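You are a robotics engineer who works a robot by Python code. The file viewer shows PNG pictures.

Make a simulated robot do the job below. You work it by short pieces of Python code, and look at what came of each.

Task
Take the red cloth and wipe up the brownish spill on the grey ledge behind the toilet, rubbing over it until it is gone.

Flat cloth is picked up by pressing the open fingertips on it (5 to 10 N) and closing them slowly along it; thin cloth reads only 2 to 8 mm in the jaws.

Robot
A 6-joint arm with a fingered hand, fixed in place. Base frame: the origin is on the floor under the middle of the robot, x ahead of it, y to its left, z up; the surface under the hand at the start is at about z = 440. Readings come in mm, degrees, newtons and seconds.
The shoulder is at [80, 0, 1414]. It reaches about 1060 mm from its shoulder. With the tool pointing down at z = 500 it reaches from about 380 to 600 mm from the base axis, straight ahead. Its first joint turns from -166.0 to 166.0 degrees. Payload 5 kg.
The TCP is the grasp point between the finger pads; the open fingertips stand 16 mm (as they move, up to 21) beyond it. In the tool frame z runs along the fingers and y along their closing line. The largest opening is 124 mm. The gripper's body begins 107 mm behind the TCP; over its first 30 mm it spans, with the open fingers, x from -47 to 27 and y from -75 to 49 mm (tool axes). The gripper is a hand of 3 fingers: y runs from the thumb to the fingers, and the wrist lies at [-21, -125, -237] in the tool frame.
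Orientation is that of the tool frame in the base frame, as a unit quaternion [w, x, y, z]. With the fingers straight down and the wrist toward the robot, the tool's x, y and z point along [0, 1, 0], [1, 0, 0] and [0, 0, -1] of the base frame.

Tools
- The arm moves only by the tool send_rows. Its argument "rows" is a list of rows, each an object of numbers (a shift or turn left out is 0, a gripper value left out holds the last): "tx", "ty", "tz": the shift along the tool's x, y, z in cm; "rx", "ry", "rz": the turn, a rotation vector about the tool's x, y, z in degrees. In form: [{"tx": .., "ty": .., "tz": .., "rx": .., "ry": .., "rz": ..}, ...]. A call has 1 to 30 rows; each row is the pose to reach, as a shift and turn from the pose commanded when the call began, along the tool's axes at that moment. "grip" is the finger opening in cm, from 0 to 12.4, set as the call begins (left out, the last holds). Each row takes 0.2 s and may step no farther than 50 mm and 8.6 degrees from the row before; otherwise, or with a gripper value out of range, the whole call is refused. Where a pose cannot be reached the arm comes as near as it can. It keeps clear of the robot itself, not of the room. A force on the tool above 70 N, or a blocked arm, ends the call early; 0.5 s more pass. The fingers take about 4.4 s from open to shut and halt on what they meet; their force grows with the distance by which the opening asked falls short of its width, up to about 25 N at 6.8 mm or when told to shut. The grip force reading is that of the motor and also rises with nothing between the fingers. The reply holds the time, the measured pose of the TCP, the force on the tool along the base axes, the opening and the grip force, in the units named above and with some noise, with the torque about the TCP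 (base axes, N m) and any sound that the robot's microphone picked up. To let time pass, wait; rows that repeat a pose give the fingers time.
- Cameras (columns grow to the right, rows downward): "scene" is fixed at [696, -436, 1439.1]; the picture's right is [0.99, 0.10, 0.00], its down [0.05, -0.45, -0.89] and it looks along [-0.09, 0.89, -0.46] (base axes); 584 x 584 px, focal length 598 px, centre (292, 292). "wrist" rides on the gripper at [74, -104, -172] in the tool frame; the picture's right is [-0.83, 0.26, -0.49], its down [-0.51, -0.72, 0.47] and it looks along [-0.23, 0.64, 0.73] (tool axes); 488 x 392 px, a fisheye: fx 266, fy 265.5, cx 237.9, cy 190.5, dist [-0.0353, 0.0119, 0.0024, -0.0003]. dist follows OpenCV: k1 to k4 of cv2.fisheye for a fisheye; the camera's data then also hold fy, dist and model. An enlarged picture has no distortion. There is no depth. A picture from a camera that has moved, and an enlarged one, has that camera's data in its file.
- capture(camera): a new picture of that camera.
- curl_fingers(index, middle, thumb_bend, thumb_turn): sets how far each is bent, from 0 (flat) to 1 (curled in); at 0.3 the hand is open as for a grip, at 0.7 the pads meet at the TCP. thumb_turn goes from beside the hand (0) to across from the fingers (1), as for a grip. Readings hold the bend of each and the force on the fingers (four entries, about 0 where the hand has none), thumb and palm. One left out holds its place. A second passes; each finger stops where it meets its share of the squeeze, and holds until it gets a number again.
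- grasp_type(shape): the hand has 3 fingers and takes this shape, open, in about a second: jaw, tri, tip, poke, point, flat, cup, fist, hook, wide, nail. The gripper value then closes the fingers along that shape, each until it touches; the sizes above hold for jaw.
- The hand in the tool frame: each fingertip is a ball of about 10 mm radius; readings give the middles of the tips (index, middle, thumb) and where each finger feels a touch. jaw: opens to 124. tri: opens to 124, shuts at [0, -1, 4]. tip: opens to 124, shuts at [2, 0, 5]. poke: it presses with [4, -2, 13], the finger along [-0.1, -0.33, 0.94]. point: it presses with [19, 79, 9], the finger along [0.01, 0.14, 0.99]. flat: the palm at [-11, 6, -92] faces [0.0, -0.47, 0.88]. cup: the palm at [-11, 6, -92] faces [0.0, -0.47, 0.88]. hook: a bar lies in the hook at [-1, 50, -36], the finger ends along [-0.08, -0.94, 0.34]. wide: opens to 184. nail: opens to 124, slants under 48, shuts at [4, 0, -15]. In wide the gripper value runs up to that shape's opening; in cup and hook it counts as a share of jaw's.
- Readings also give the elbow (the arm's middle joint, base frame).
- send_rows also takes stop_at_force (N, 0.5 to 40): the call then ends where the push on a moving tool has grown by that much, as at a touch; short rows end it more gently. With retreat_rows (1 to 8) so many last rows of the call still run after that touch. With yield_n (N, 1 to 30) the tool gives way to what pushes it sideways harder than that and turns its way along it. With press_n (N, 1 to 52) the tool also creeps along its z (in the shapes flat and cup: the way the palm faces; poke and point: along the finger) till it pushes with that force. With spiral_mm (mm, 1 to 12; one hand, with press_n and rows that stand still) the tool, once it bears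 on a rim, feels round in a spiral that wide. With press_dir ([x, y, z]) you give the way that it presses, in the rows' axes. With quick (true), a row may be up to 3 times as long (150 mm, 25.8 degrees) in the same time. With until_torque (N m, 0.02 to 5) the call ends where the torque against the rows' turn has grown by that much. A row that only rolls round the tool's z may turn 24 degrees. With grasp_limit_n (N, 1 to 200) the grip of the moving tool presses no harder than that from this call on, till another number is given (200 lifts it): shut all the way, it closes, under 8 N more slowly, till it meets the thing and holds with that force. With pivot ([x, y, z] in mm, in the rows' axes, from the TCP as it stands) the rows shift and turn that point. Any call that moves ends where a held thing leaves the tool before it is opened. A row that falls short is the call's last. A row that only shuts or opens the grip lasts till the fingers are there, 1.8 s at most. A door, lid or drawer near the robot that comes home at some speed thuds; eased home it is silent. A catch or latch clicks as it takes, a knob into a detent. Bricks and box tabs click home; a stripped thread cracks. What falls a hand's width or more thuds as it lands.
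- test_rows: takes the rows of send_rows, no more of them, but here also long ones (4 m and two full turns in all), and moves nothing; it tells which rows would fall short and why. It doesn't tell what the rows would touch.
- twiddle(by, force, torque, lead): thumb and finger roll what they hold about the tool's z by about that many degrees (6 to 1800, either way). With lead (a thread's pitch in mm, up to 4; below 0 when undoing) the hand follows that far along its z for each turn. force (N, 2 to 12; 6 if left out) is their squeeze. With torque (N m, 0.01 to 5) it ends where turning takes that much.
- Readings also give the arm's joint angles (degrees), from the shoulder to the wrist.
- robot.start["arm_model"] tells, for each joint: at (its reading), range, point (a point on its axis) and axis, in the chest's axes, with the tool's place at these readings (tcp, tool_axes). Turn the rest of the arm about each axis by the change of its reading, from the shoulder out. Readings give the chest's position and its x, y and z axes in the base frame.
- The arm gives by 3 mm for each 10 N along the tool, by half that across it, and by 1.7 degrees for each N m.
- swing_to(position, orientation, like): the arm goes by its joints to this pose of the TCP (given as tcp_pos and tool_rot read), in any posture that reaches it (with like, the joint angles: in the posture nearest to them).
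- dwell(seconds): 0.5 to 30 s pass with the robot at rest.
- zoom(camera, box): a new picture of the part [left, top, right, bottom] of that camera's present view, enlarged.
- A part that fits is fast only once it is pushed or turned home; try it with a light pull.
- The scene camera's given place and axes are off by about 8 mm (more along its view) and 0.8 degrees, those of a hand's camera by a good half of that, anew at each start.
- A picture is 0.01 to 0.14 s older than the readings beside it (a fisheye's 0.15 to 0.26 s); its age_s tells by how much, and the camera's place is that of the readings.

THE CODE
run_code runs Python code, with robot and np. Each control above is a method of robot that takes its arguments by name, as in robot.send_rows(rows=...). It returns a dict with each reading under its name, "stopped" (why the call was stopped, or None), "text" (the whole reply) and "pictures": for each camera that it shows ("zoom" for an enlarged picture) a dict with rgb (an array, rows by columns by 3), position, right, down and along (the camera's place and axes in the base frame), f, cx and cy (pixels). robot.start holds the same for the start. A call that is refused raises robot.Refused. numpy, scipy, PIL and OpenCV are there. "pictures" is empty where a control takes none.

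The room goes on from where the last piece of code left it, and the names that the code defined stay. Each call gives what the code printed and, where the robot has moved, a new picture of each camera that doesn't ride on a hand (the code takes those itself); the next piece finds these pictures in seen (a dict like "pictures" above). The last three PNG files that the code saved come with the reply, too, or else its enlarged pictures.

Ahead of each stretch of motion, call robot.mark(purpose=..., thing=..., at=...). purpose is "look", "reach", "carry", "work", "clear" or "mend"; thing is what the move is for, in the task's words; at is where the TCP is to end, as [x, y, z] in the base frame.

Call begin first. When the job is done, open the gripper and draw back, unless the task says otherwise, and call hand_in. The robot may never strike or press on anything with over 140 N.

Request:
begin()

```text
The code runs in /workdir/runs/start0.
time: 0.0
tcp_pos: [738.3, 91.3, 1171.1]
tool_rot: [0.0, 0.707, 0.707, 0.0]
force: [0.5, -0.1, -0.5]
torque: [0.03, 0.01, 0.01]
gripper_width: 123.6
grasp_force: 0.1
shape: jaw
bend: [0.3, 0.3, 0.3, 0.97]
finger forces: [0.1, 0.1, 0.0, 0.0, 0.0, 0.0]
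fingertips: [[9.6, 70.8, 4.2], [-16.1, 71.9, 4.8], [0.5, -72.1, 2.1]]
joint angles: [-7.6, 40.7, 0.0, 105.4, -4.8, -109.3, 4.4]
elbow: [373.9, 36.9, 1125.6]
chest position: [-0.6, 0.7, 1413.4]
chest axes: [[1.0, 0.0, 0.0], [0.0, 1.0, 0.0], [0.0, 0.0, 1.0]]
at 0 s; pictures: scene
```

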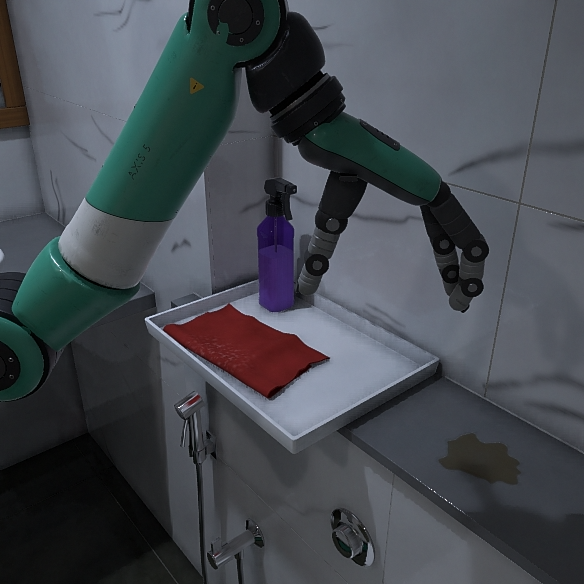

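```python
from PIL import Image
import json
print({k:v for k,v in robot.start.items() if k not in('pictures',)})
for k,p in robot.start['pictures'].items():
    print(k,{a:b for a,b in p.items() if a!='rgb'})
s=robot.capture(camera='scene')['pictures']['scene']
w=robot.capture(camera='wrist')['pictures']['wrist']
print({a:b for a,b in w.items() if a!='rgb'})
Image.fromarray(s['rgb']).resize((1168,1168),Image.LANCZOS).save('s0.png')
Image.fromarray(w['rgb']).resize((976,784),Image.LANCZOS).save('w0.png')
S0,W0=s,w
```

```text
{'stopped': None, 'text': 'time: 0.0\ntcp_pos: [738.3, 91.3, 1171.1]\ntool_rot: [0.0, 0.707, 0.707, 0.0]\nforce: [0.5, -0.1, -0.5]\ntorque: [0.03, 0.01, 0.01]\ngripper_width: 123.6\ngrasp_force: 0.1\nshape: jaw\nbend: [0.3, 0.3, 0.3, 0.97]\nfinger forces: [0.1, 0.1, 0.0, 0.0, 0.0, 0.0]\nfingertips: [[9.6, 70.8, 4.2], [-16.1, 71.9, 4.8], [0.5, -72.1, 2.1]]\njoint angles: [-7.6, 40.7, 0.0, 105.4, -4.8, -109.3, 4.4]\nelbow: [373.9, 36.9, 1125.6]\nchest position: [-0.6, 0.7, 1413.4]\nchest axes: [[1.0, 0.0, 0.0], [0.0, 1.0, 0.0], [0.0, 0.0, 1.0]]', 'time': 0.0, 'tcp_pos': [738.3, 91.3, 1171.1], 'tool_rot': [0.0, 0.707, 0.707, 0.0], 'force': [0.5, -0.1, -0.5], 'torque': [0.03, 0.01, 0.01], 'gripper_width': 123.6, 'grasp_force': 0.1, 'shape': 'jaw', 'bend': [0.3, 0.3, 0.3, 0.97], 'finger forces': [0.1, 0.1, 0.0, 0.0, 0.0, 0.0], 'fingertips': [[9.6, 70.8, 4.2], [-16.1, 71.9, 4.8], [0.5, -72.1, 2.1]], 'joint angles': [-7.6, 40.7, 0.0, 105.4, -4.8, -109.3, 4.4], 'elbow': [373.9, 36.9, 1125.6], 'chest position': [-0.6, 0.7, 1413.4], 'chest axes': [[1.0, 0.0, 0.0], [0.0, 1.0, 0.0], [0.0, 0.0, 1.0]], 'arm_model': {'at': [-7.55, 40.69, 0.0, 105.44, -4.81, -109.3, 4.45], 'range': [[-164.0, 164.0], [-66.0, 124.0], [0.0, 0.0], [2.0, 147.0], [-164.0, 164.0], [-115.0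, 55.0], [-172.0, 172.0]], 'point': [[79.9, 0.0, 106.9], [80.0, 0.0, 0.2], [160.4, 10.7, -94.2], [378.0, 39.5, -288.6], [475.6, 52.5, -212.9], [613.9, 70.8, -5.1], [656.0, 70.8, -61.0]], 'axis': [[0.0, 0.0, -1.0], [0.1315, -0.9913, 0.0], [0.0, 0.0, 0.0], [0.1315, -0.9913, 0.0], [0.5524, 0.0733, 0.8303], [0.062, -0.997, 0.0467], [0.6019, 0.0001, -0.7986]], 'slides': [False, False, False, False, False, False, False], 'tcp': [738.7, 92.1, -242.6], 'tool_axes': [[-0.0001, 1.0, 0.0], [1.0, 0.0001, 0.0001], [0.0001, 0.0, -1.0]]}}
scene {'position': array([ 696. , -436. , 1439.1]), 'right': array([0.995 , 0.0994, 0.    ]), 'down': array([ 0.0454, -0.4544, -0.8897]), 'along': array([-0.0885,  0.8852, -0.4566]), 'f': 598.4, 'cx': 292.0, 'cy': 292.0, 'age_s': 0.096}
wrist {'position': array([ 635.2,  166.2, 1343.6]), 'right': array([ 0.261 , -0.8298,  0.4933]), 'down': array([-0.7206, -0.5075, -0.4723]), 'along': array([ 0.6423, -0.2322, -0.7304]), 'f': 266.0, 'cx': 237.9, 'cy': 190.5, 'fy': 265.5, 'dist': array([-0.0353,  0.0119,  0.0024, -0.0003]), 'model': 'fisheye', 'age_s': 0.225}
{'position': array([ 635.2,  166.2, 1343.6]), 'right': array([ 0.261 , -0.8298,  0.4933]), 'down': array([-0.7206, -0.5075, -0.4723]), 'along': array([ 0.6423, -0.2322, -0.7304]), 'f': 266.0, 'cx': 237.9, 'cy': 190.5, 'fy': 265.5, 'dist': array([-0.0353,  0.0119,  0.0024, -0.0003]), 'model': 'fisheye', 'age_s': 0.225}
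at 0 s; pictures: s0.png, w0.png
```

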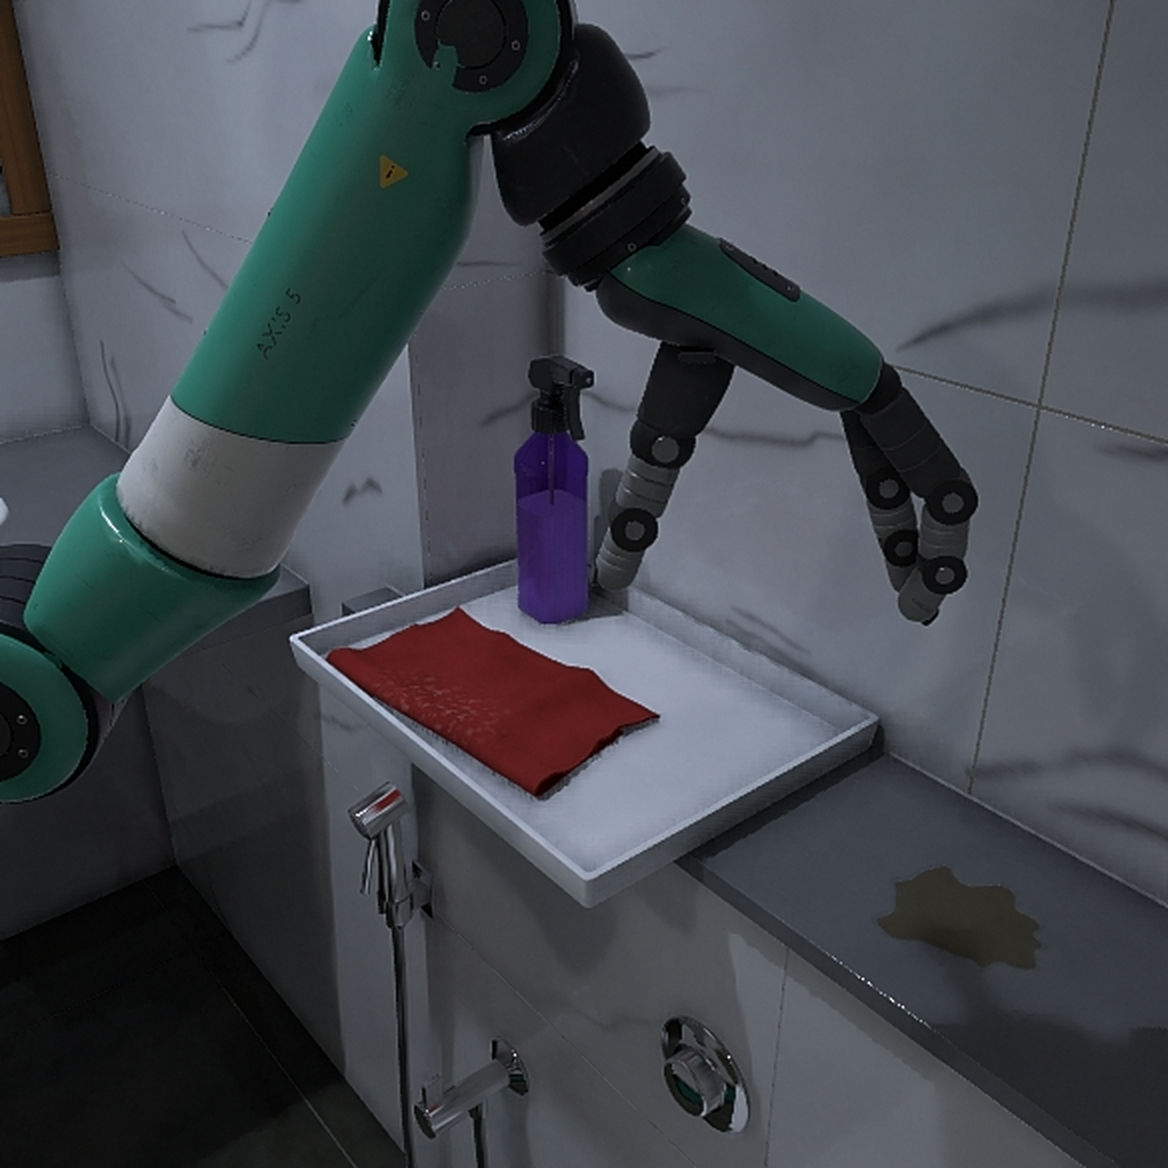

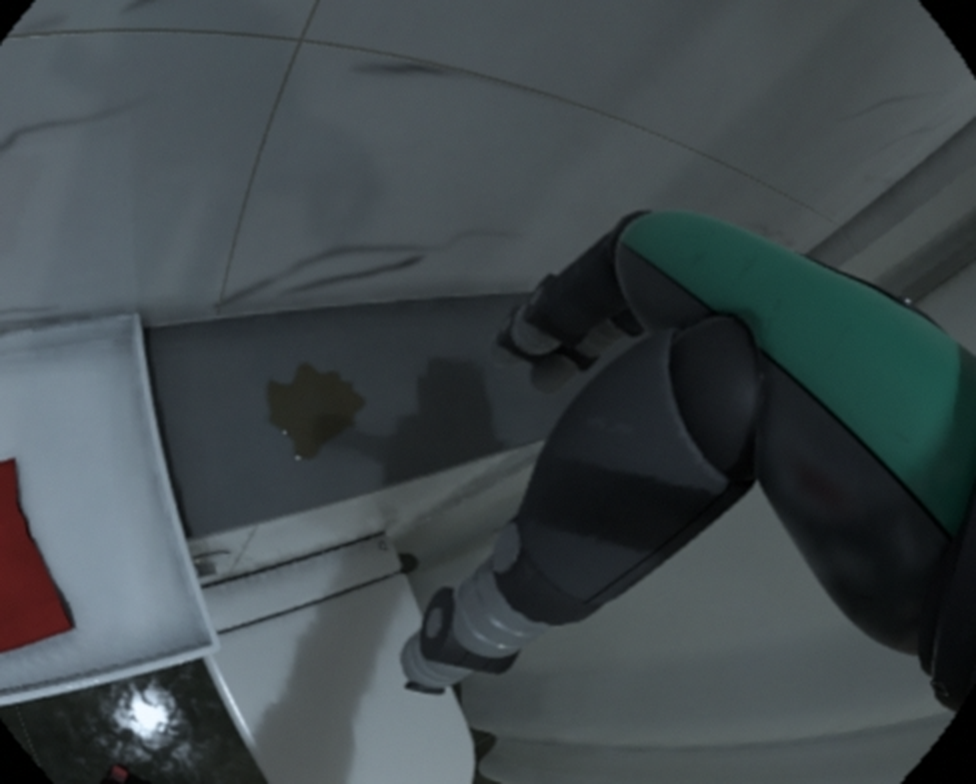

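```python
import cv2
def ray(p,u,v):
    if p.get('model')=='fisheye':
        K=np.array([[p['f'],0,p['cx']],[0,p['fy'],p['cy']],[0,0,1]])
        x,y=cv2.fisheye.undistortPoints(np.array([[[u,v]]],float),K,np.array(p['dist']))[0,0]
    else:
        x,y=(u-p['cx'])/p['f'],(v-p['cy'])/p['f']
    d=np.array(p['along'])+x*np.array(p['right'])+y*np.array(p['down'])
    return np.array(p['position'],float),d/np.linalg.norm(d)
def tri(*rs):
    A=np.zeros((3,3));b=np.zeros(3)
    for o,d in rs:
        M=np.eye(3)-np.outer(d,d);A+=M;b+=M@o
    X=np.linalg.solve(A,b)
    return X,[np.linalg.norm(np.cross(X-o,d)) for o,d in rs]
def onz(p,u,v,z):
    o,d=ray(p,u,v);return o+d*(z-o[2])/d[2]
def proj(p,X):
    X=np.atleast_2d(np.array(X,float))-p['position']
    c=np.stack([X@p['right'],X@p['down'],X@p['along']],1)
    if p.get('model')=='fisheye':
        r=np.hypot(c[:,0],c[:,1]);th=np.arctan2(r,c[:,2]);k=p['dist']
        td=th*(1+k[0]*th**2+k[1]*th**4+k[2]*th**6+k[3]*th**8)
        return np.stack([p['cx']+p['f']*td*c[:,0]/r,p['cy']+p['fy']*td*c[:,1]/r],1)
    return np.stack([p['cx']+p['f']*c[:,0]/c[:,2],p['cy']+p['f']*c[:,1]/c[:,2]],1)
np.set_printoptions(precision=1,suppress=True)
for n,a,b in [('tray near',(587,877),(215,648)),('tray far',(878,718),(137,314)),('cloth far',(659,716),(15,459)),('cloth near',(540,796),(74,628)),('tile base',(970,793),(220,315)),('tile cross',(1039,406),(301,39)),('spill tip',(1034,967),(364,402)),('spill tip2',(878,920),(285,432)),('spill tip3',(943,867),(305,362))]:
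    print(n,*tri(ray(S0,a[0]/2,a[1]/2),ray(W0,b[0]/2,b[1]/2)))
z1=robot.zoom(camera='scene',box=[135,250,345,460])['pictures']['zoom']
z2=robot.zoom(camera='scene',box=[400,380,560,540])['pictures']['zoom']
z3=robot.zoom(camera='wrist',box=[60,130,220,290])['pictures']['zoom']
for n,z in(('z1',z1),('z2',z2),('z3',z3)):
    print(z['rgb'].shape)
    Image.fromarray(np.clip(z['rgb']*1.6,0,255).astype('uint8')).save(n+'.png')
```

```text
tray near [643.4 151.3 928. ] [np.float64(4.153470287939896), np.float64(4.153470287940124)]
tray far [848.4 351.6 932.8] [np.float64(5.9205752908133364), np.float64(5.920575290813451)]
cloth far [681.2 372.5 907.6] [np.float64(5.6405382030048425), np.float64(5.64053820300498)]
cloth near [598.3 256.3 908.3] [np.float64(3.4246419858561508), np.float64(3.4246419858561348)]
tile base [909.6 293.3 910.7] [np.float64(5.98916081808773), np.float64(5.989160818087635)]
tile cross [ 905.   291.  1205.2] [np.float64(4.17772460736697), np.float64(4.17772460736722)]
spill tip [916.6 127.  904.9] [np.float64(4.071340873125702), np.float64(4.071340873125315)]
spill tip2 [839.7 177.3 893.7] [np.float64(13.755962952601784), np.float64(13.755962952601648)]
spill tip3 [881.9 190.3 936.6] [np.float64(19.916317061472665), np.float64(19.91631706147286)]
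(584, 584, 3)
(584, 584, 3)
(488, 488, 3)
at 0 s; pictures: z1.png, z2.png, z3.png
```

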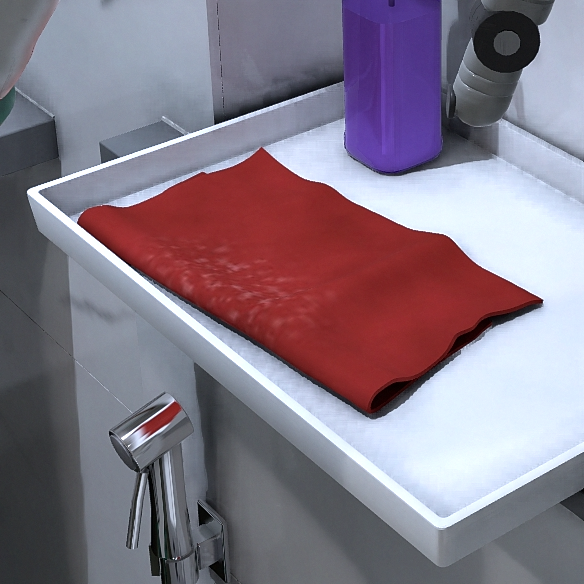

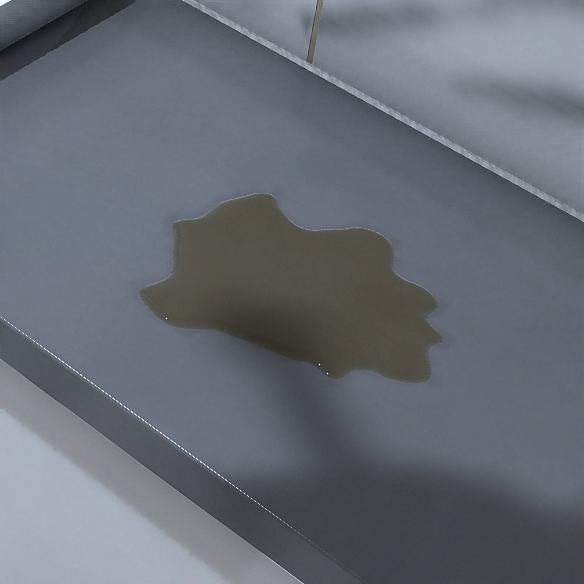

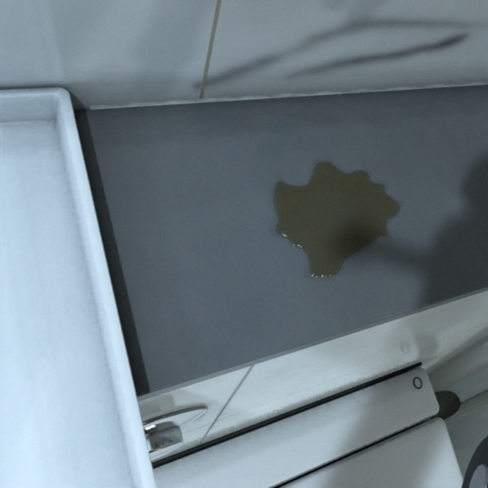

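```python
from PIL import ImageDraw
def ortho(p,z,x0=400,x1=1100,y0=-50,y1=700,sc=1.4,gain=1.6,grid=50):
    xs=np.arange(x0,x1,1/sc);ys=np.arange(y1,y0,-1/sc)
    X,Y=np.meshgrid(xs,ys)
    uv=proj(p,np.stack([X.ravel(),Y.ravel(),np.full(X.size,z)],1)).astype('float32')
    im=cv2.remap(p['rgb'],uv[:,0].reshape(X.shape),uv[:,1].reshape(X.shape),cv2.INTER_CUBIC)
    im=Image.fromarray(np.clip(im*gain,0,255).astype('uint8'));d=ImageDraw.Draw(im,'RGBA')
    for x in range(int(np.ceil(x0/grid)*grid),x1,grid):
        d.line([((x-x0)*sc,0),((x-x0)*sc,im.size[1])],fill=(255,255,0,60));d.text(((x-x0)*sc+2,2),str(x),fill='yellow')
    for y in range(int(np.ceil(y0/grid)*grid),y1,grid):
        d.line([(0,(y1-y)*sc),(im.size[0],(y1-y)*sc)],fill=(255,255,0,60));d.text((2,(y1-y)*sc+2),str(y),fill='yellow')
    return im
ortho(S0,902).save('o1.png');ortho(W0,902).save('o2.png')
for n,uv in [('cloth',[(659,716),(540,796),(328,655),(459,608)])]:
    for u,v in uv: print(n,onz(S0,u/2,v/2,908))
for u,v in [(587,877),(878,718),(291,637)]: print('tray',onz(S0,u/2,v/2,930))
for u,v in [(890,755),(1168,905),(700,862),(1110,1168)]: print('ledge',onz(S0,u/2,v/2,902))
print('bottle',onz(S0,553/2,612/2,905))
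```

```text
cloth [675.8 369.5 908. ]
cloth [594.8 256.7 908. ]
cloth [384.6 436.7 908. ]
cloth [481.6 533.1 908. ]
tray [639.5 148.4 930. ]
tray [843.4 350.  930. ]
tray [357.2 426.9 930. ]
ledge [854.6 342.1 902. ]
ledge [1012.1  191.2  902. ]
ledge [711.  203.1 902. ]
ledge [919.7  -9.6 902. ]
bottle [569.3 539.5 905. ]
at 0 s; pictures: o1.png, o2.png
```

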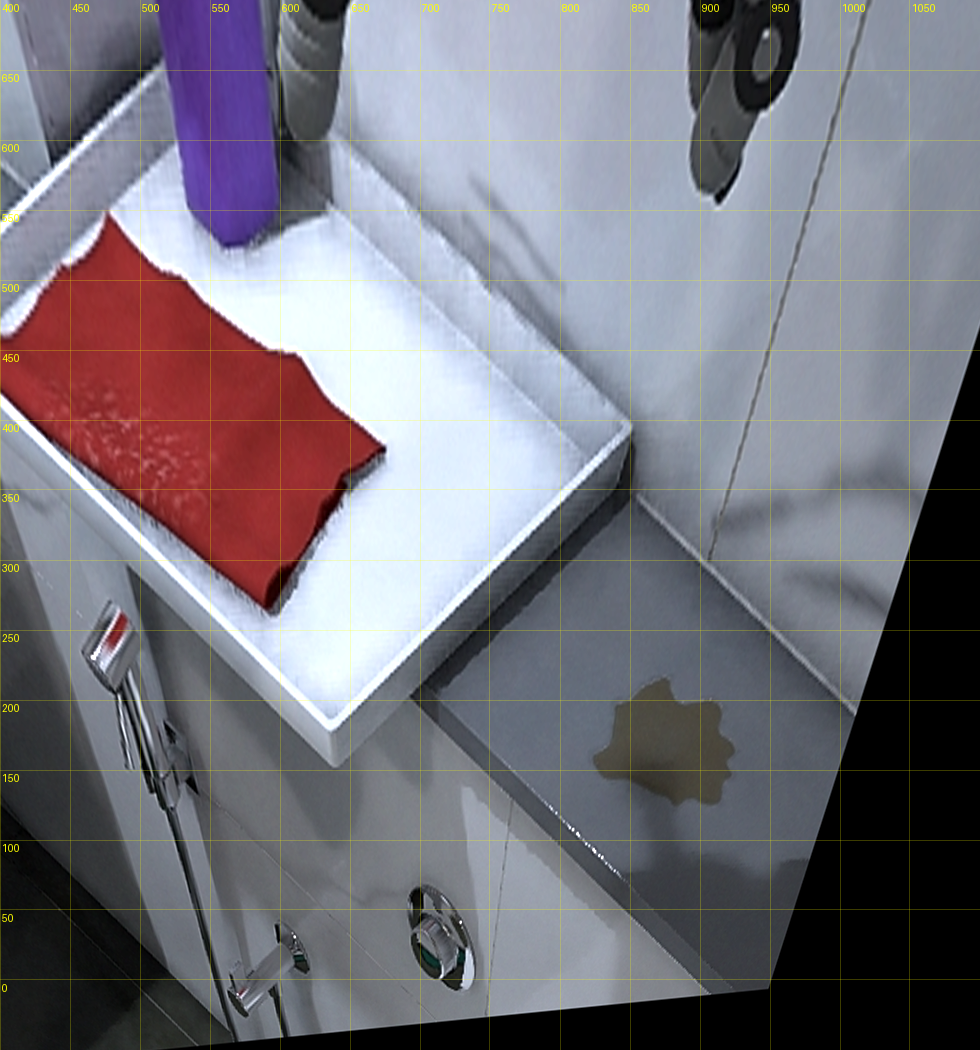

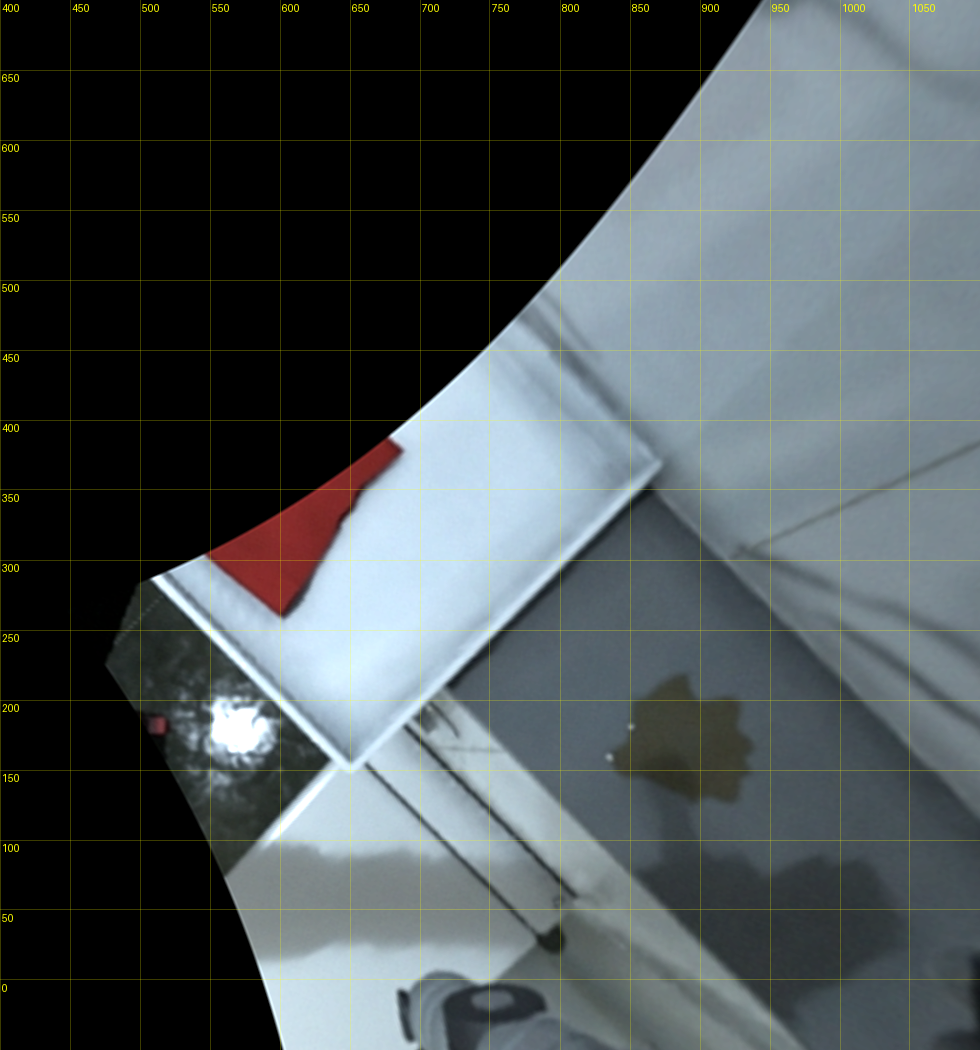

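```python
from scipy.spatial.transform import Rotation as Rot, Slerp
def Rq(q): return Rot.from_quat([q[1],q[2],q[3],q[0]])
R0=Rot.from_matrix(np.array([[0,1,0],[1,0,0],[0,0,-1.]]))
def Ryaw(a): return Rot.from_euler('z',a,degrees=True)*R0
def mkrows(P0,Ra,poses):
    rows=[]
    for P,R in poses:
        t=Ra.inv().apply(np.array(P,float)-P0)/10;r=(Ra.inv()*R).as_rotvec(degrees=True)
        rows.append(dict(tx=float(t[0]),ty=float(t[1]),tz=float(t[2]),rx=float(r[0]),ry=float(r[1]),rz=float(r[2])))
    return rows
def bez(pts,s):
    pts=[np.array(p,float) for p in pts]
    while len(pts)>1: pts=[a*(1-s)+b*s for a,b in zip(pts[:-1],pts[1:])]
    return pts[0]
def path(pts,Ra,Rb,n):
    ss=np.linspace(0,1,400);Q=np.array([bez(pts,s) for s in ss]);L=np.r_[0,np.cumsum(np.linalg.norm(np.diff(Q,axis=0),axis=1))]
    sl=Slerp([0,1],Rot.concatenate([Ra,Rb]));out=[]
    for i in range(1,n+1):
        u=i/n;u=u*u*(3-2*u)
        out.append((bez(pts,np.interp(u*L[-1],L,ss)),sl(min(u,1))))
    return out
def show(r):
    for k in('stopped','time','tcp_pos','tool_rot','force','torque','gripper_width','grasp_force','finger forces','fingertips','joint angles','elbow'): print(k,r.get(k))
def save(p,n,sc=2,g=1.4):
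    a=np.clip(p['rgb']*g,0,255).astype('uint8');Image.fromarray(a).resize((int(a.shape[1]*sc),int(a.shape[0]*sc)),Image.LANCZOS).save(n)
P0=np.array(robot.start['tcp_pos']);Rg=Ryaw(47)
Pg=np.array([541,397,965.])
rows=mkrows(P0,R0,path([P0,[560,370,1110],Pg],R0,Rg,16))
t=robot.test_rows(rows=rows+mkrows(P0,R0,[([541,397,920],Rg),([541,397,1120],Rg),([880,168,1100],Ryaw(0)),([880,168,915],Ryaw(0)),([950,110,915],Ryaw(0))]))
print(t['text'])
```

```text
would fall short: row 21 (row 21: the arm is stretched; short by 6.0 mm and 0.0 degrees; no clear posture reaches the last pose from here)
fingertips at the last pose, as now bent (base frame): [[1021.0, 120.0, 911.0], [1022.0, 95.0, 910.0], [878.0, 111.0, 913.0]]
at 0 s; pictures: scene
```

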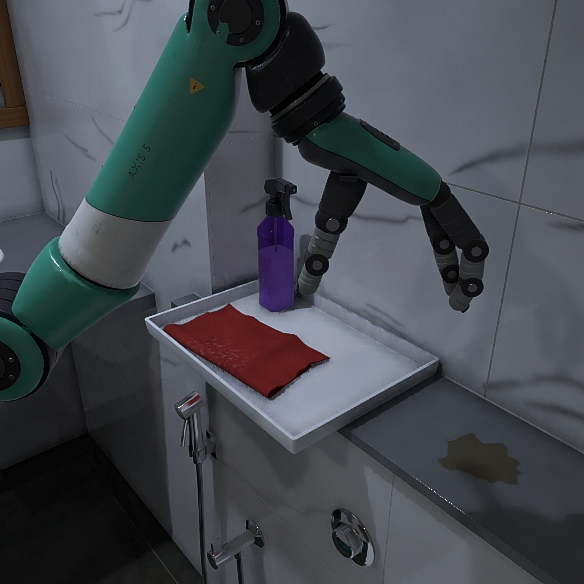

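```python
robot.mark(purpose='reach',thing='red cloth',at=[541,397,922])
r=robot.send_rows(rows=rows,grip=8.5);show(r)
Pc,Rc=Pg.copy(),Rg
W1=robot.capture(camera='wrist')['pictures']['wrist'];save(W1,'w1.png')
ortho(W1,908,350,850,150,650,2).save('o1.png')
print(Rq(r['tool_rot']).apply(r['fingertips'])+r['tcp_pos'])
```

```text
stopped None
time 3.6
tcp_pos [541.6, 397.9, 965.8]
tool_rot [0.0, 0.368, 0.93, 0.0]
force [-1.4, 0.3, 0.0]
torque [0.0, 0.01, 0.03]
gripper_width 87.2
grasp_force 0.0
finger forces [0.1, 0.0, 0.0, 0.0, 0.0, 0.0]
fingertips [[8.0, 52.6, 5.1], [-15.8, 51.5, 5.1], [0.4, -52.6, 3.5]]
joint angles [-36.8, 17.3, 0.0, 106.8, 6.1, -87.5, -8.4]
elbow [208.0, 93.7, 1027.3]
[[571.8 441.7 960.7]
 [588.4 424.6 960.7]
 [505.3 359.8 962.3]]
at 4 s; pictures: scene, w1.png, o1.png
```

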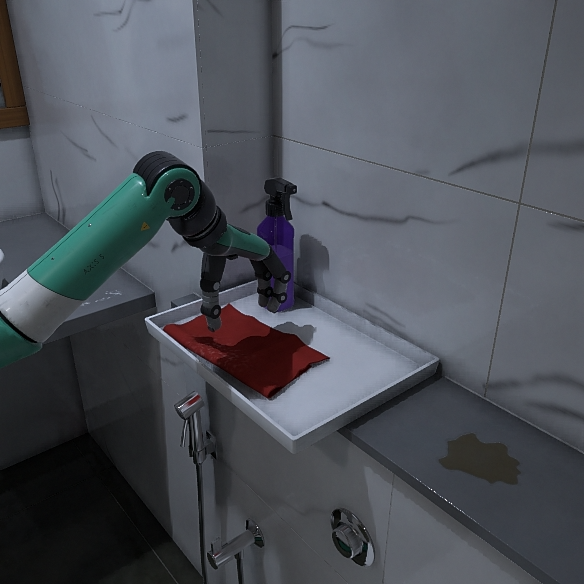

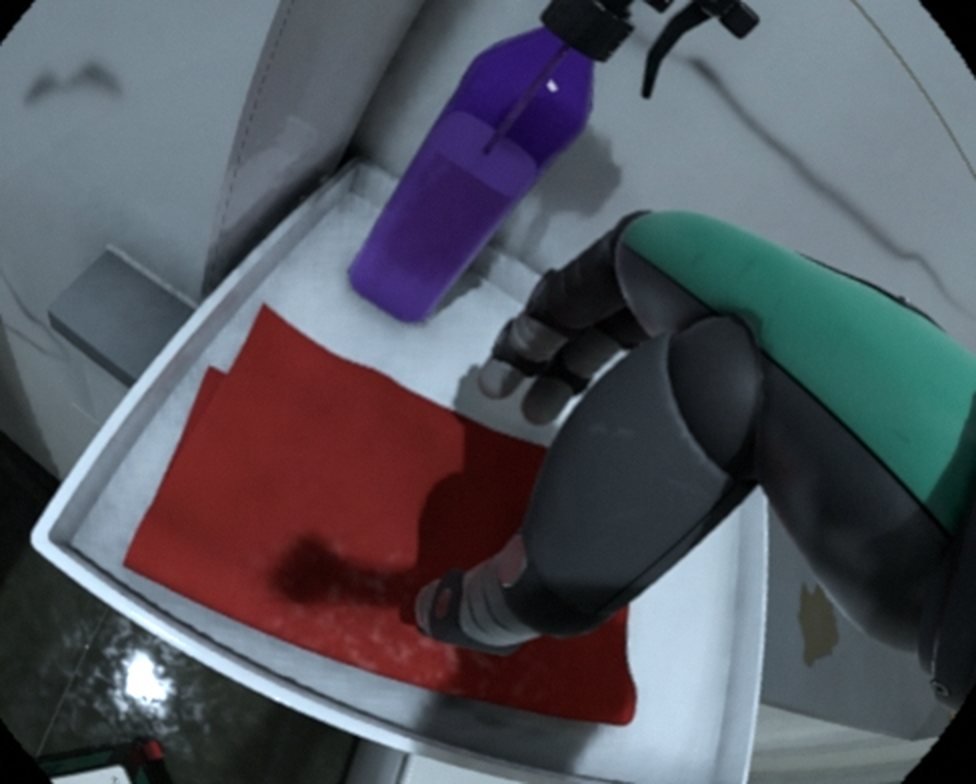

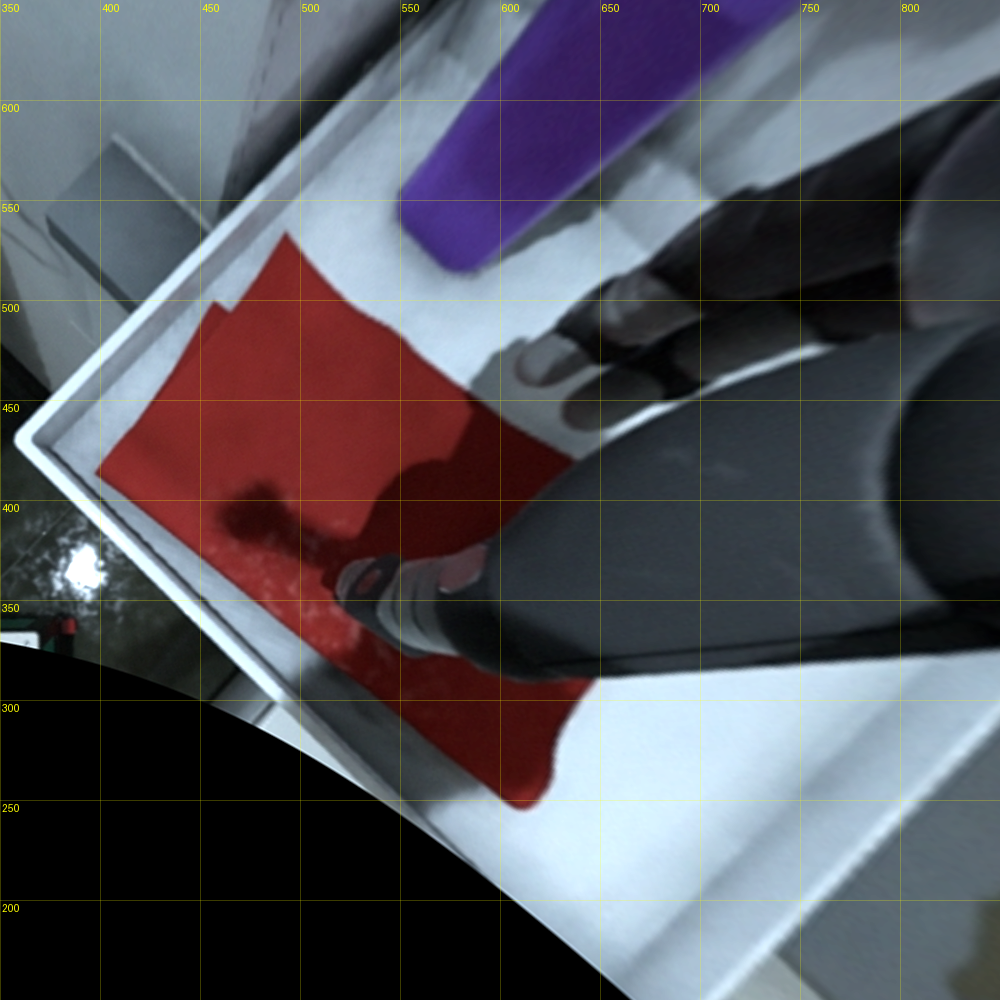

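```python
poses=[([541,397-3*min(1,(i+1)/5),965-5*(i+1)],Rg) for i in range(12)]
r=robot.send_rows(rows=mkrows(Pc,Rc,poses),stop_at_force=4);show(r);print(r['text'])
W2=robot.capture(camera='wrist')['pictures']['wrist'];save(W2,'w1.png')
z1=robot.zoom(camera='scene',box=[135,250,345,460])['pictures']['zoom'];save(z1,'z1.png',1.5)
```

```text
stopped stopped in row 11: the force on the tool changed by as much as was asked; the commanded pose now lies on the row's line, as far along as the tool got
time 6.2
tcp_pos [541.8, 395.4, 921.8]
tool_rot [-0.001, 0.368, 0.93, -0.001]
force [-0.9, -0.1, 2.9]
torque [-0.14, 0.09, -0.03]
gripper_width 74.3
grasp_force 8.3
finger forces [0.0, 0.0, 0.0, 0.0, 0.0, 0.0]
fingertips [[7.6, 46.4, 5.2], [-16.1, 47.2, 4.6], [0.2, -44.7, 3.6]]
joint angles [-36.4, 14.8, 0.0, 103.2, 6.4, -81.7, -9.4]
elbow [193.6, 83.0, 1021.8]
time: 6.2
tcp_pos: [541.8, 395.4, 921.8]
tool_rot: [-0.001, 0.368, 0.93, -0.001]
force: [-0.9, -0.1, 2.9]
torque: [-0.14, 0.09, -0.03]
gripper_width: 74.3
grasp_force: 8.3
shape: jaw
bend: [0.46, 0.46, 0.46, 1.0]
finger forces: [0.0, 0.0, 0.0, 0.0, 0.0, 0.0]
fingertips: [[7.6, 46.4, 5.2], [-16.1, 47.2, 4.6], [0.2, -44.7, 3.6]]
joint angles: [-36.4, 14.8, 0.0, 103.2, 6.4, -81.7, -9.4]
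elbow: [193.6, 83.0, 1021.8]
joints allow a turn about the tool's z of: [100.0, -100.0]
chest position: [-0.7, 0.7, 1413.4]
chest axes: [[1.0, 0.0, 0.0001], [0.0, 1.0, 0.0], [-0.0001, 0.0, 1.0]]
stopped in row 11: the force on the tool changed by as much as was asked; the commanded pose now lies on the row's line, as far along as the tool got
at 7 s; pictures: scene, w1.png, z1.png
```

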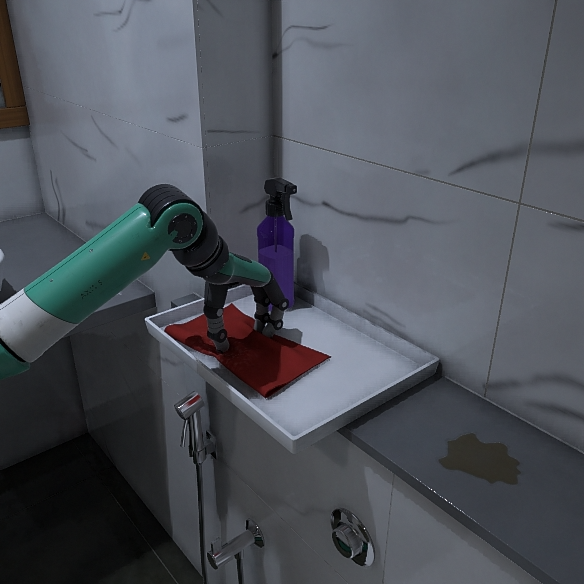

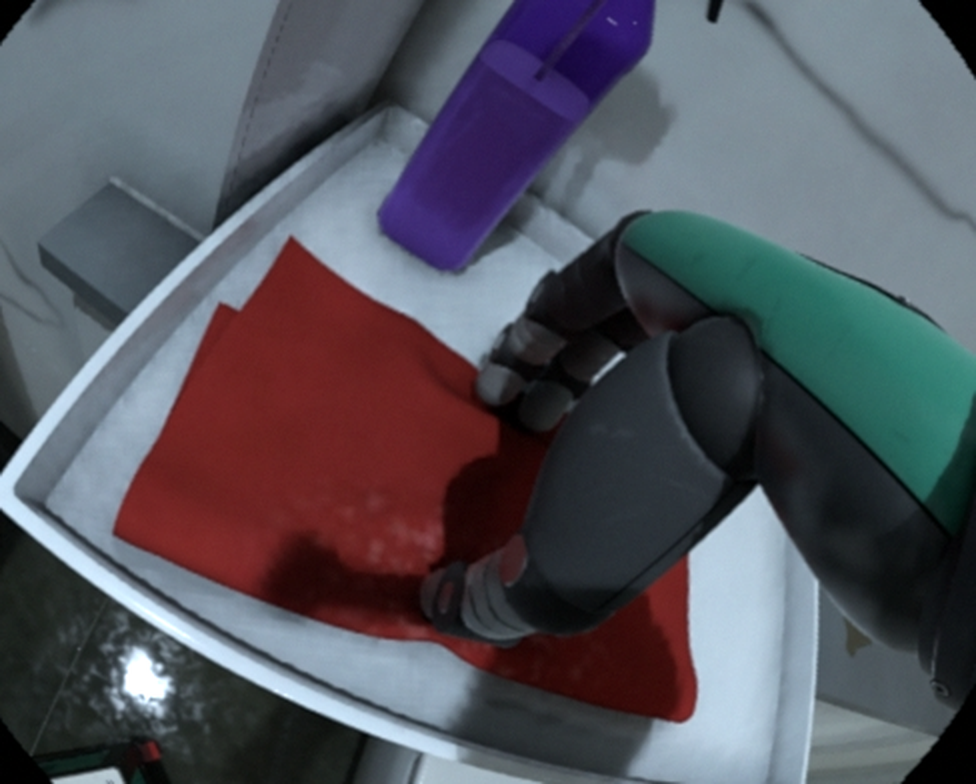

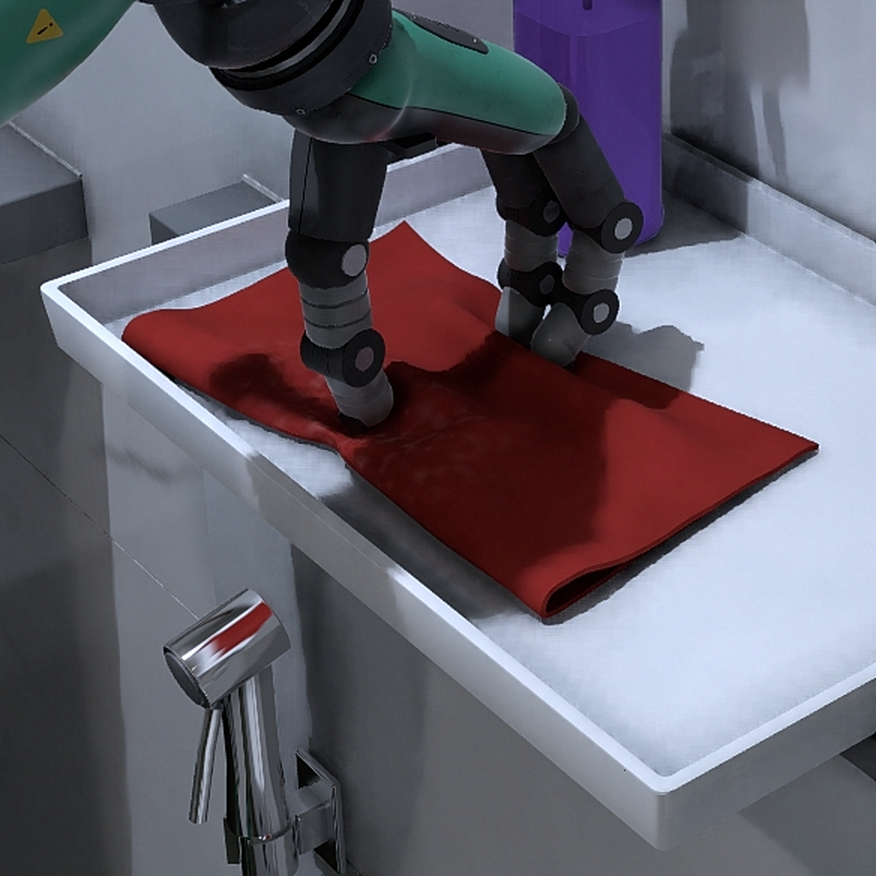

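```python
r=robot.send_rows(rows=[{'tz':0}]*3,press_n=7);show(r)
r=robot.send_rows(rows=[{'tz':0}]*16,press_n=7,grip=0);print(r['text'])
W2=robot.capture(camera='wrist')['pictures']['wrist'];save(W2,'w1.png')
z1=robot.zoom(camera='scene',box=[135,250,345,460])['pictures']['zoom'];save(z1,'z1.png',1.5)
```

```text
stopped None
time 7.6
tcp_pos [542.0, 395.1, 921.7]
tool_rot [-0.001, 0.368, 0.93, -0.001]
force [-0.7, 0.0, 6.8]
torque [-0.14, 0.18, -0.02]
gripper_width 58.7
grasp_force 0.0
finger forces [0.1, 0.0, 0.0, 0.0, 0.0, 0.0]
fingertips [[8.3, 39.8, 5.4], [-15.0, 37.2, 4.2], [0.4, -39.5, 3.5]]
joint angles [-36.4, 14.8, 0.0, 103.2, 6.4, -81.7, -9.4]
elbow [193.6, 83.0, 1021.8]
time: 11.2
tcp_pos: [541.9, 395.5, 920.8]
tool_rot: [0.0, 0.368, 0.93, 0.003]
force: [1.5, 1.2, 5.7]
mean force: [0.11, 0.02, 6.53]
torque: [0.04, -0.02, -0.03]
gripper_width: 11.9
grasp_force: 25.0
shape: jaw
bend: [0.66, 0.69, 0.67, 1.0]
finger forces: [0.1, 0.0, 0.1, 0.0, 0.0, 0.1]
fingertips: [[8.9, 16.4, 5.4], [-16.6, 13.2, 4.2], [2.9, -7.8, -0.1]]
joint angles: [-36.3, 14.4, 0.0, 103.3, 6.5, -80.9, -9.5]
elbow: [196.2, 84.8, 1021.3]
joints allow a turn about the tool's z of: [100.0, -100.0]
chest position: [-0.8, 0.6, 1413.4]
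chest axes: [[1.0, 0.0, 0.0001], [0.0, 1.0, 0.0001], [-0.0001, -0.0001, 1.0]]
at 11 s; pictures: scene, w1.png, z1.png
```

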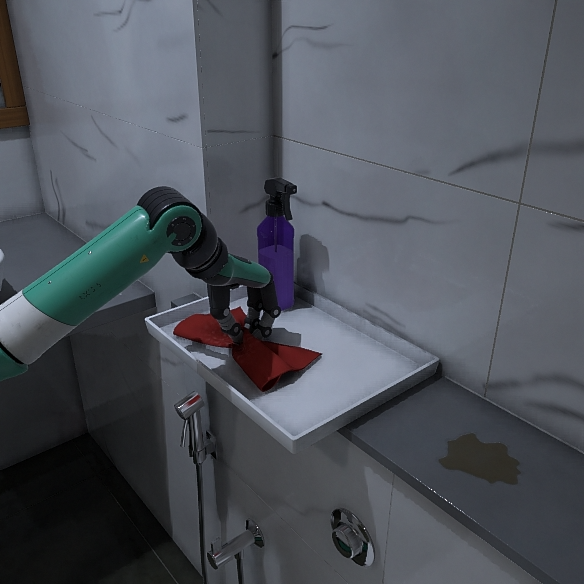

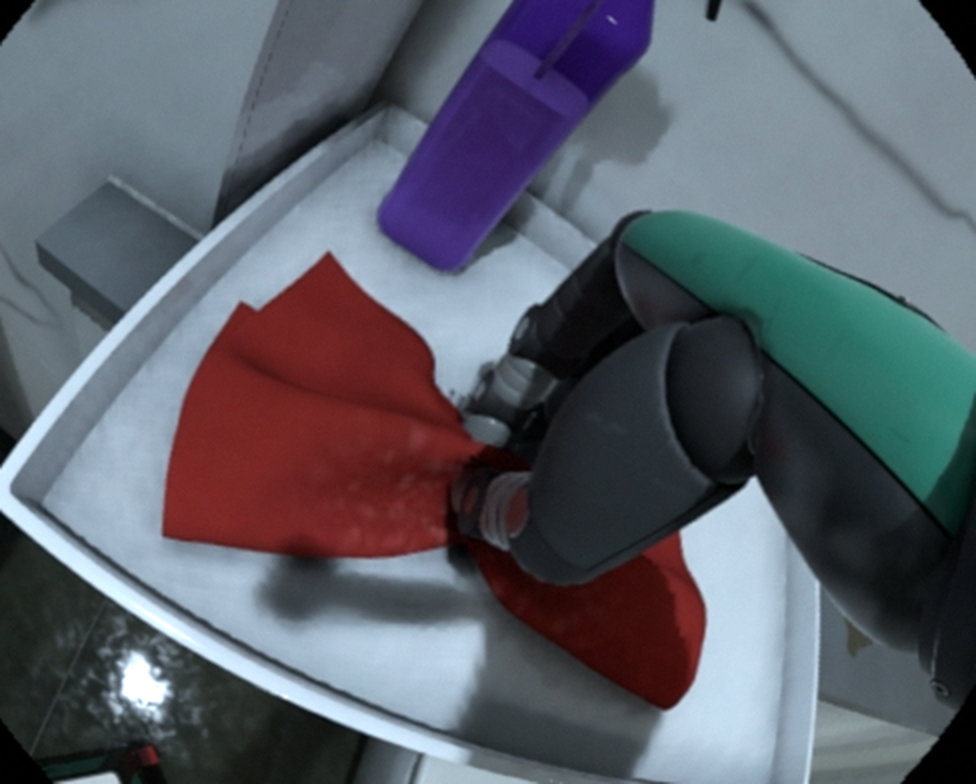

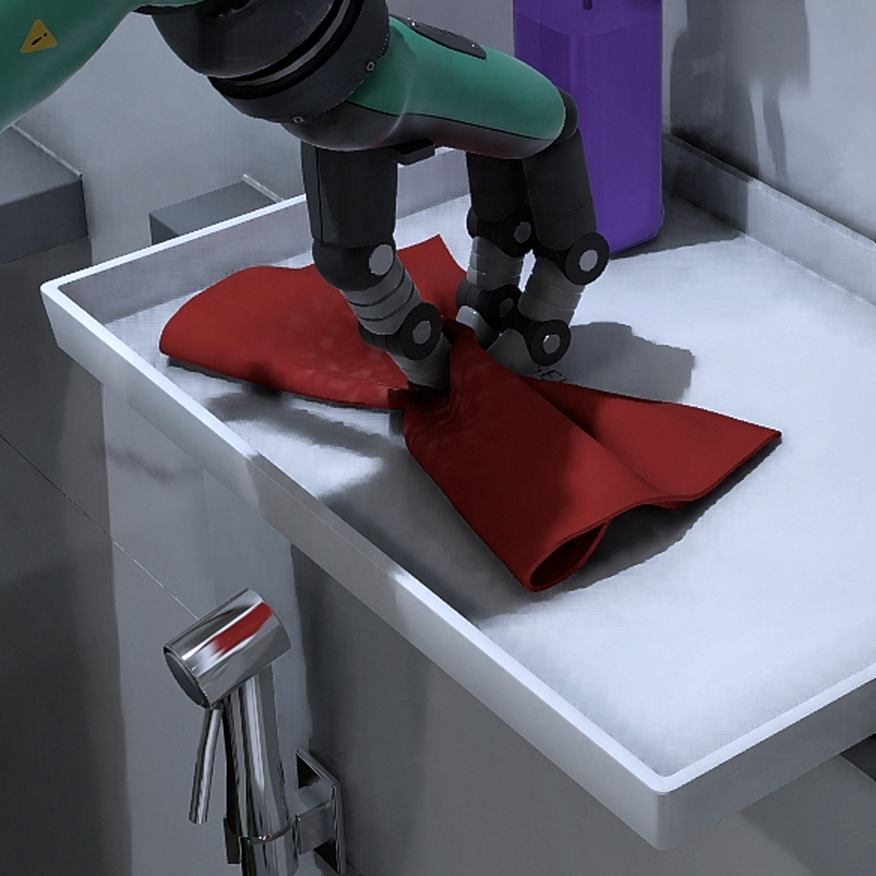

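```python
Pc=np.array([541.2,394.5,918.5])
Pn=np.array([610,330,1090.])
robot.mark(purpose='carry',thing='red cloth',at=[880,168,925])
r=robot.send_rows(rows=mkrows(Pc,Rc,path([Pc,[541,394,1050],Pn],Rc,Rc,9)));show(r)
Pc=Pn
W2=robot.capture(camera='wrist')['pictures']['wrist'];save(W2,'w1.png')
z1=robot.zoom(camera='scene',box=[160,150,420,410])['pictures']['zoom'];save(z1,'z1.png',1.5)
```

```text
stopped None
time 13.3
tcp_pos [608.6, 327.5, 1089.4]
tool_rot [0.0, 0.368, 0.93, 0.0]
force [0.1, -0.6, -0.2]
torque [0.02, 0.01, -0.05]
gripper_width 9.3
grasp_force 24.8
finger forces [0.1, 0.0, 0.0, 0.1, 0.0, 0.0]
fingertips [[8.6, 16.9, 4.2], [-15.7, 11.4, 3.8], [3.0, -8.1, 0.9]]
joint angles [-25.8, 29.8, 0.0, 109.5, 13.0, -103.9, -13.9]
elbow [298.7, 101.0, 1074.0]
at 14 s; pictures: scene, w1.png, z1.png
```

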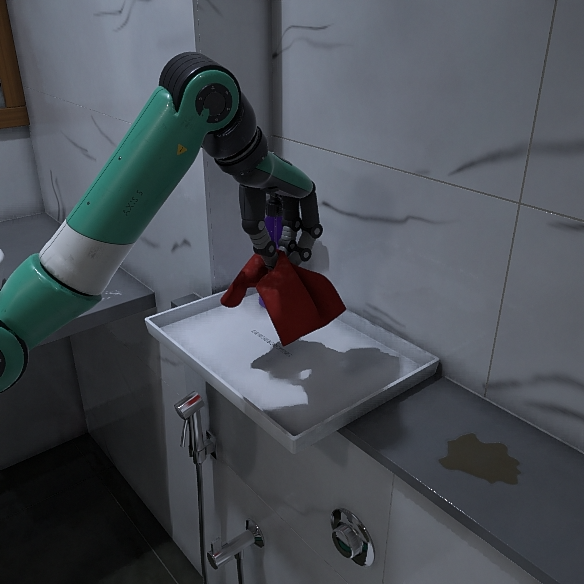

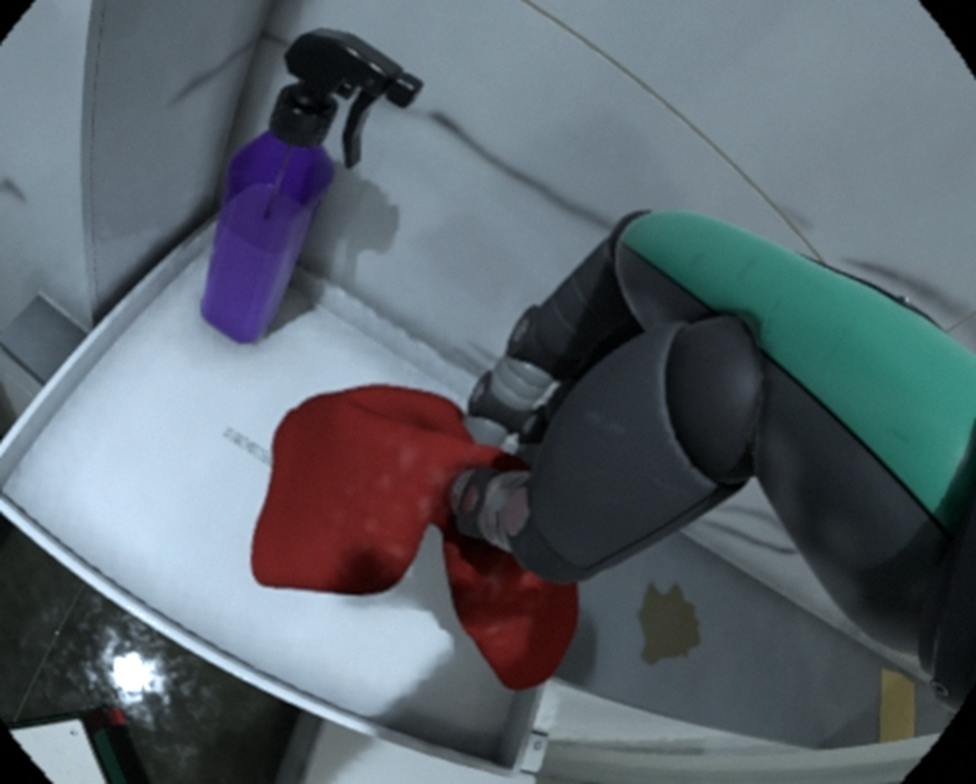

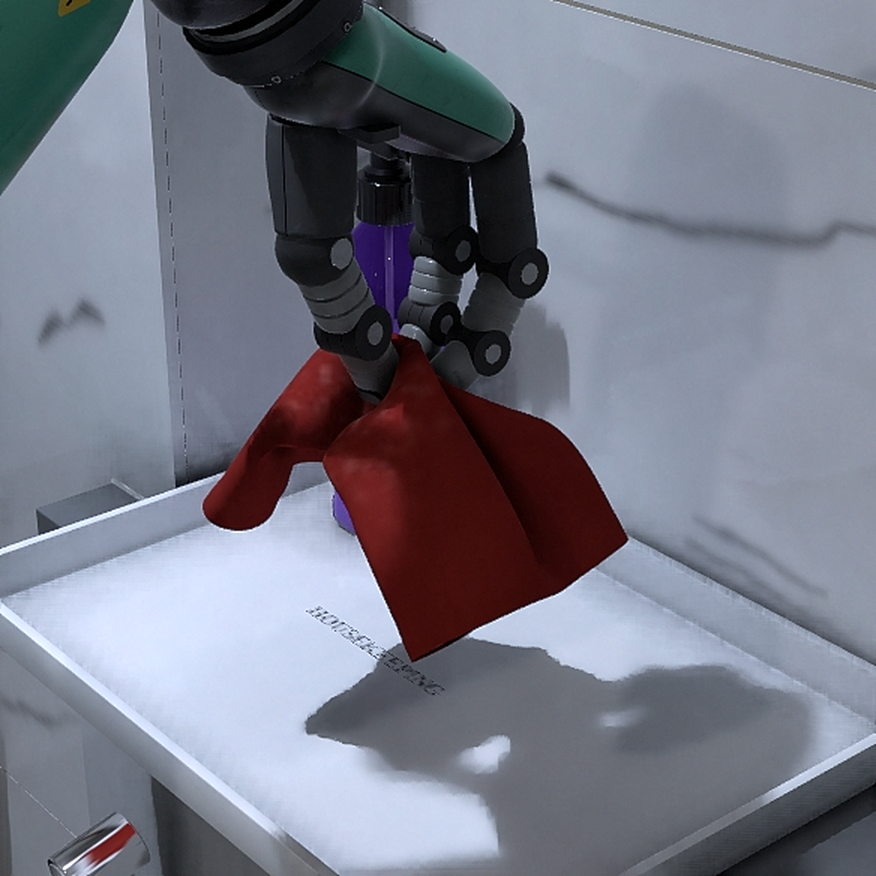

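```python
W3=W2
zz=robot.zoom(camera='wrist',box=[290,250,488,392])['pictures']['zoom'];save(zz,'z1.png',2)
ortho(W3,902,650,1350,-300,400,1.4).save('o1.png')
print('yellow',onz(W3,898/2,675/2,902),onz(W3,896/2,740/2,902))
print('spill',tri(ray(S0,960/2,918/2),ray(W0,313/2,408/2),ray(W3,668/2,622/2)))
T=np.array([0.72,-0.694,0]);N=np.array([0.694,0.72,0]);C=np.array([882,168,917.])
def Rw(yaw,tilt): return Ryaw(yaw)*Rot.from_euler('x',-tilt,degrees=True)
print(Rw(0,10).as_matrix().round(2))
for yaw,tilt in[(46,0),(30,0),(15,0),(46,8),(30,8)]:
    poses=[(C+a*T+b*N,Rw(yaw,tilt)) for a,b in[(0,0),(-65,-40),(-65,40),(65,-40),(65,0),(50,40),(65,40)]]
    print(yaw,tilt,robot.test_rows(rows=mkrows(Pc,Rc,poses))['text'].split('\n')[0])
```

```text
yellow [1482.9 -317.4  902. ] [1380.8 -412.1  902. ]
spill (array([880.6, 166.3, 905.8]), [np.float64(5.572265012093913), np.float64(4.773792872711389), np.float64(1.265786787054868)])
[[ 0.   1.   0.2]
 [ 1.   0.   0. ]
 [ 0.   0.2 -1. ]]
46 0 would fall short: row 4, 5, 6, 7 (row 4: the arm is stretched; short by 24.0 mm and 0.0 degrees; no clear posture reaches the last pose from here)
30 0 would fall short: row 5, 6, 7 (row 5: the arm is stretched; short by 16.0 mm and 0.0 degrees; no clear posture reaches the last pose from here)
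15 0 would fall short: row 6, 7 (row 6: the arm is stretched; short by 33.0 mm and 0.0 degrees; no clear posture reaches the last pose from here)
46 8 would fall short: row 5, 6, 7 (row 5: the arm is stretched; short by 30.0 mm and 0.0 degrees; no clear posture reaches the last pose from here)
30 8 would fall short: row 6, 7 (row 6: the arm is stretched; short by 18.0 mm and 0.0 degrees; no clear posture reaches the last pose from here)
at 15 s; pictures: scene, z1.png, o1.png
```

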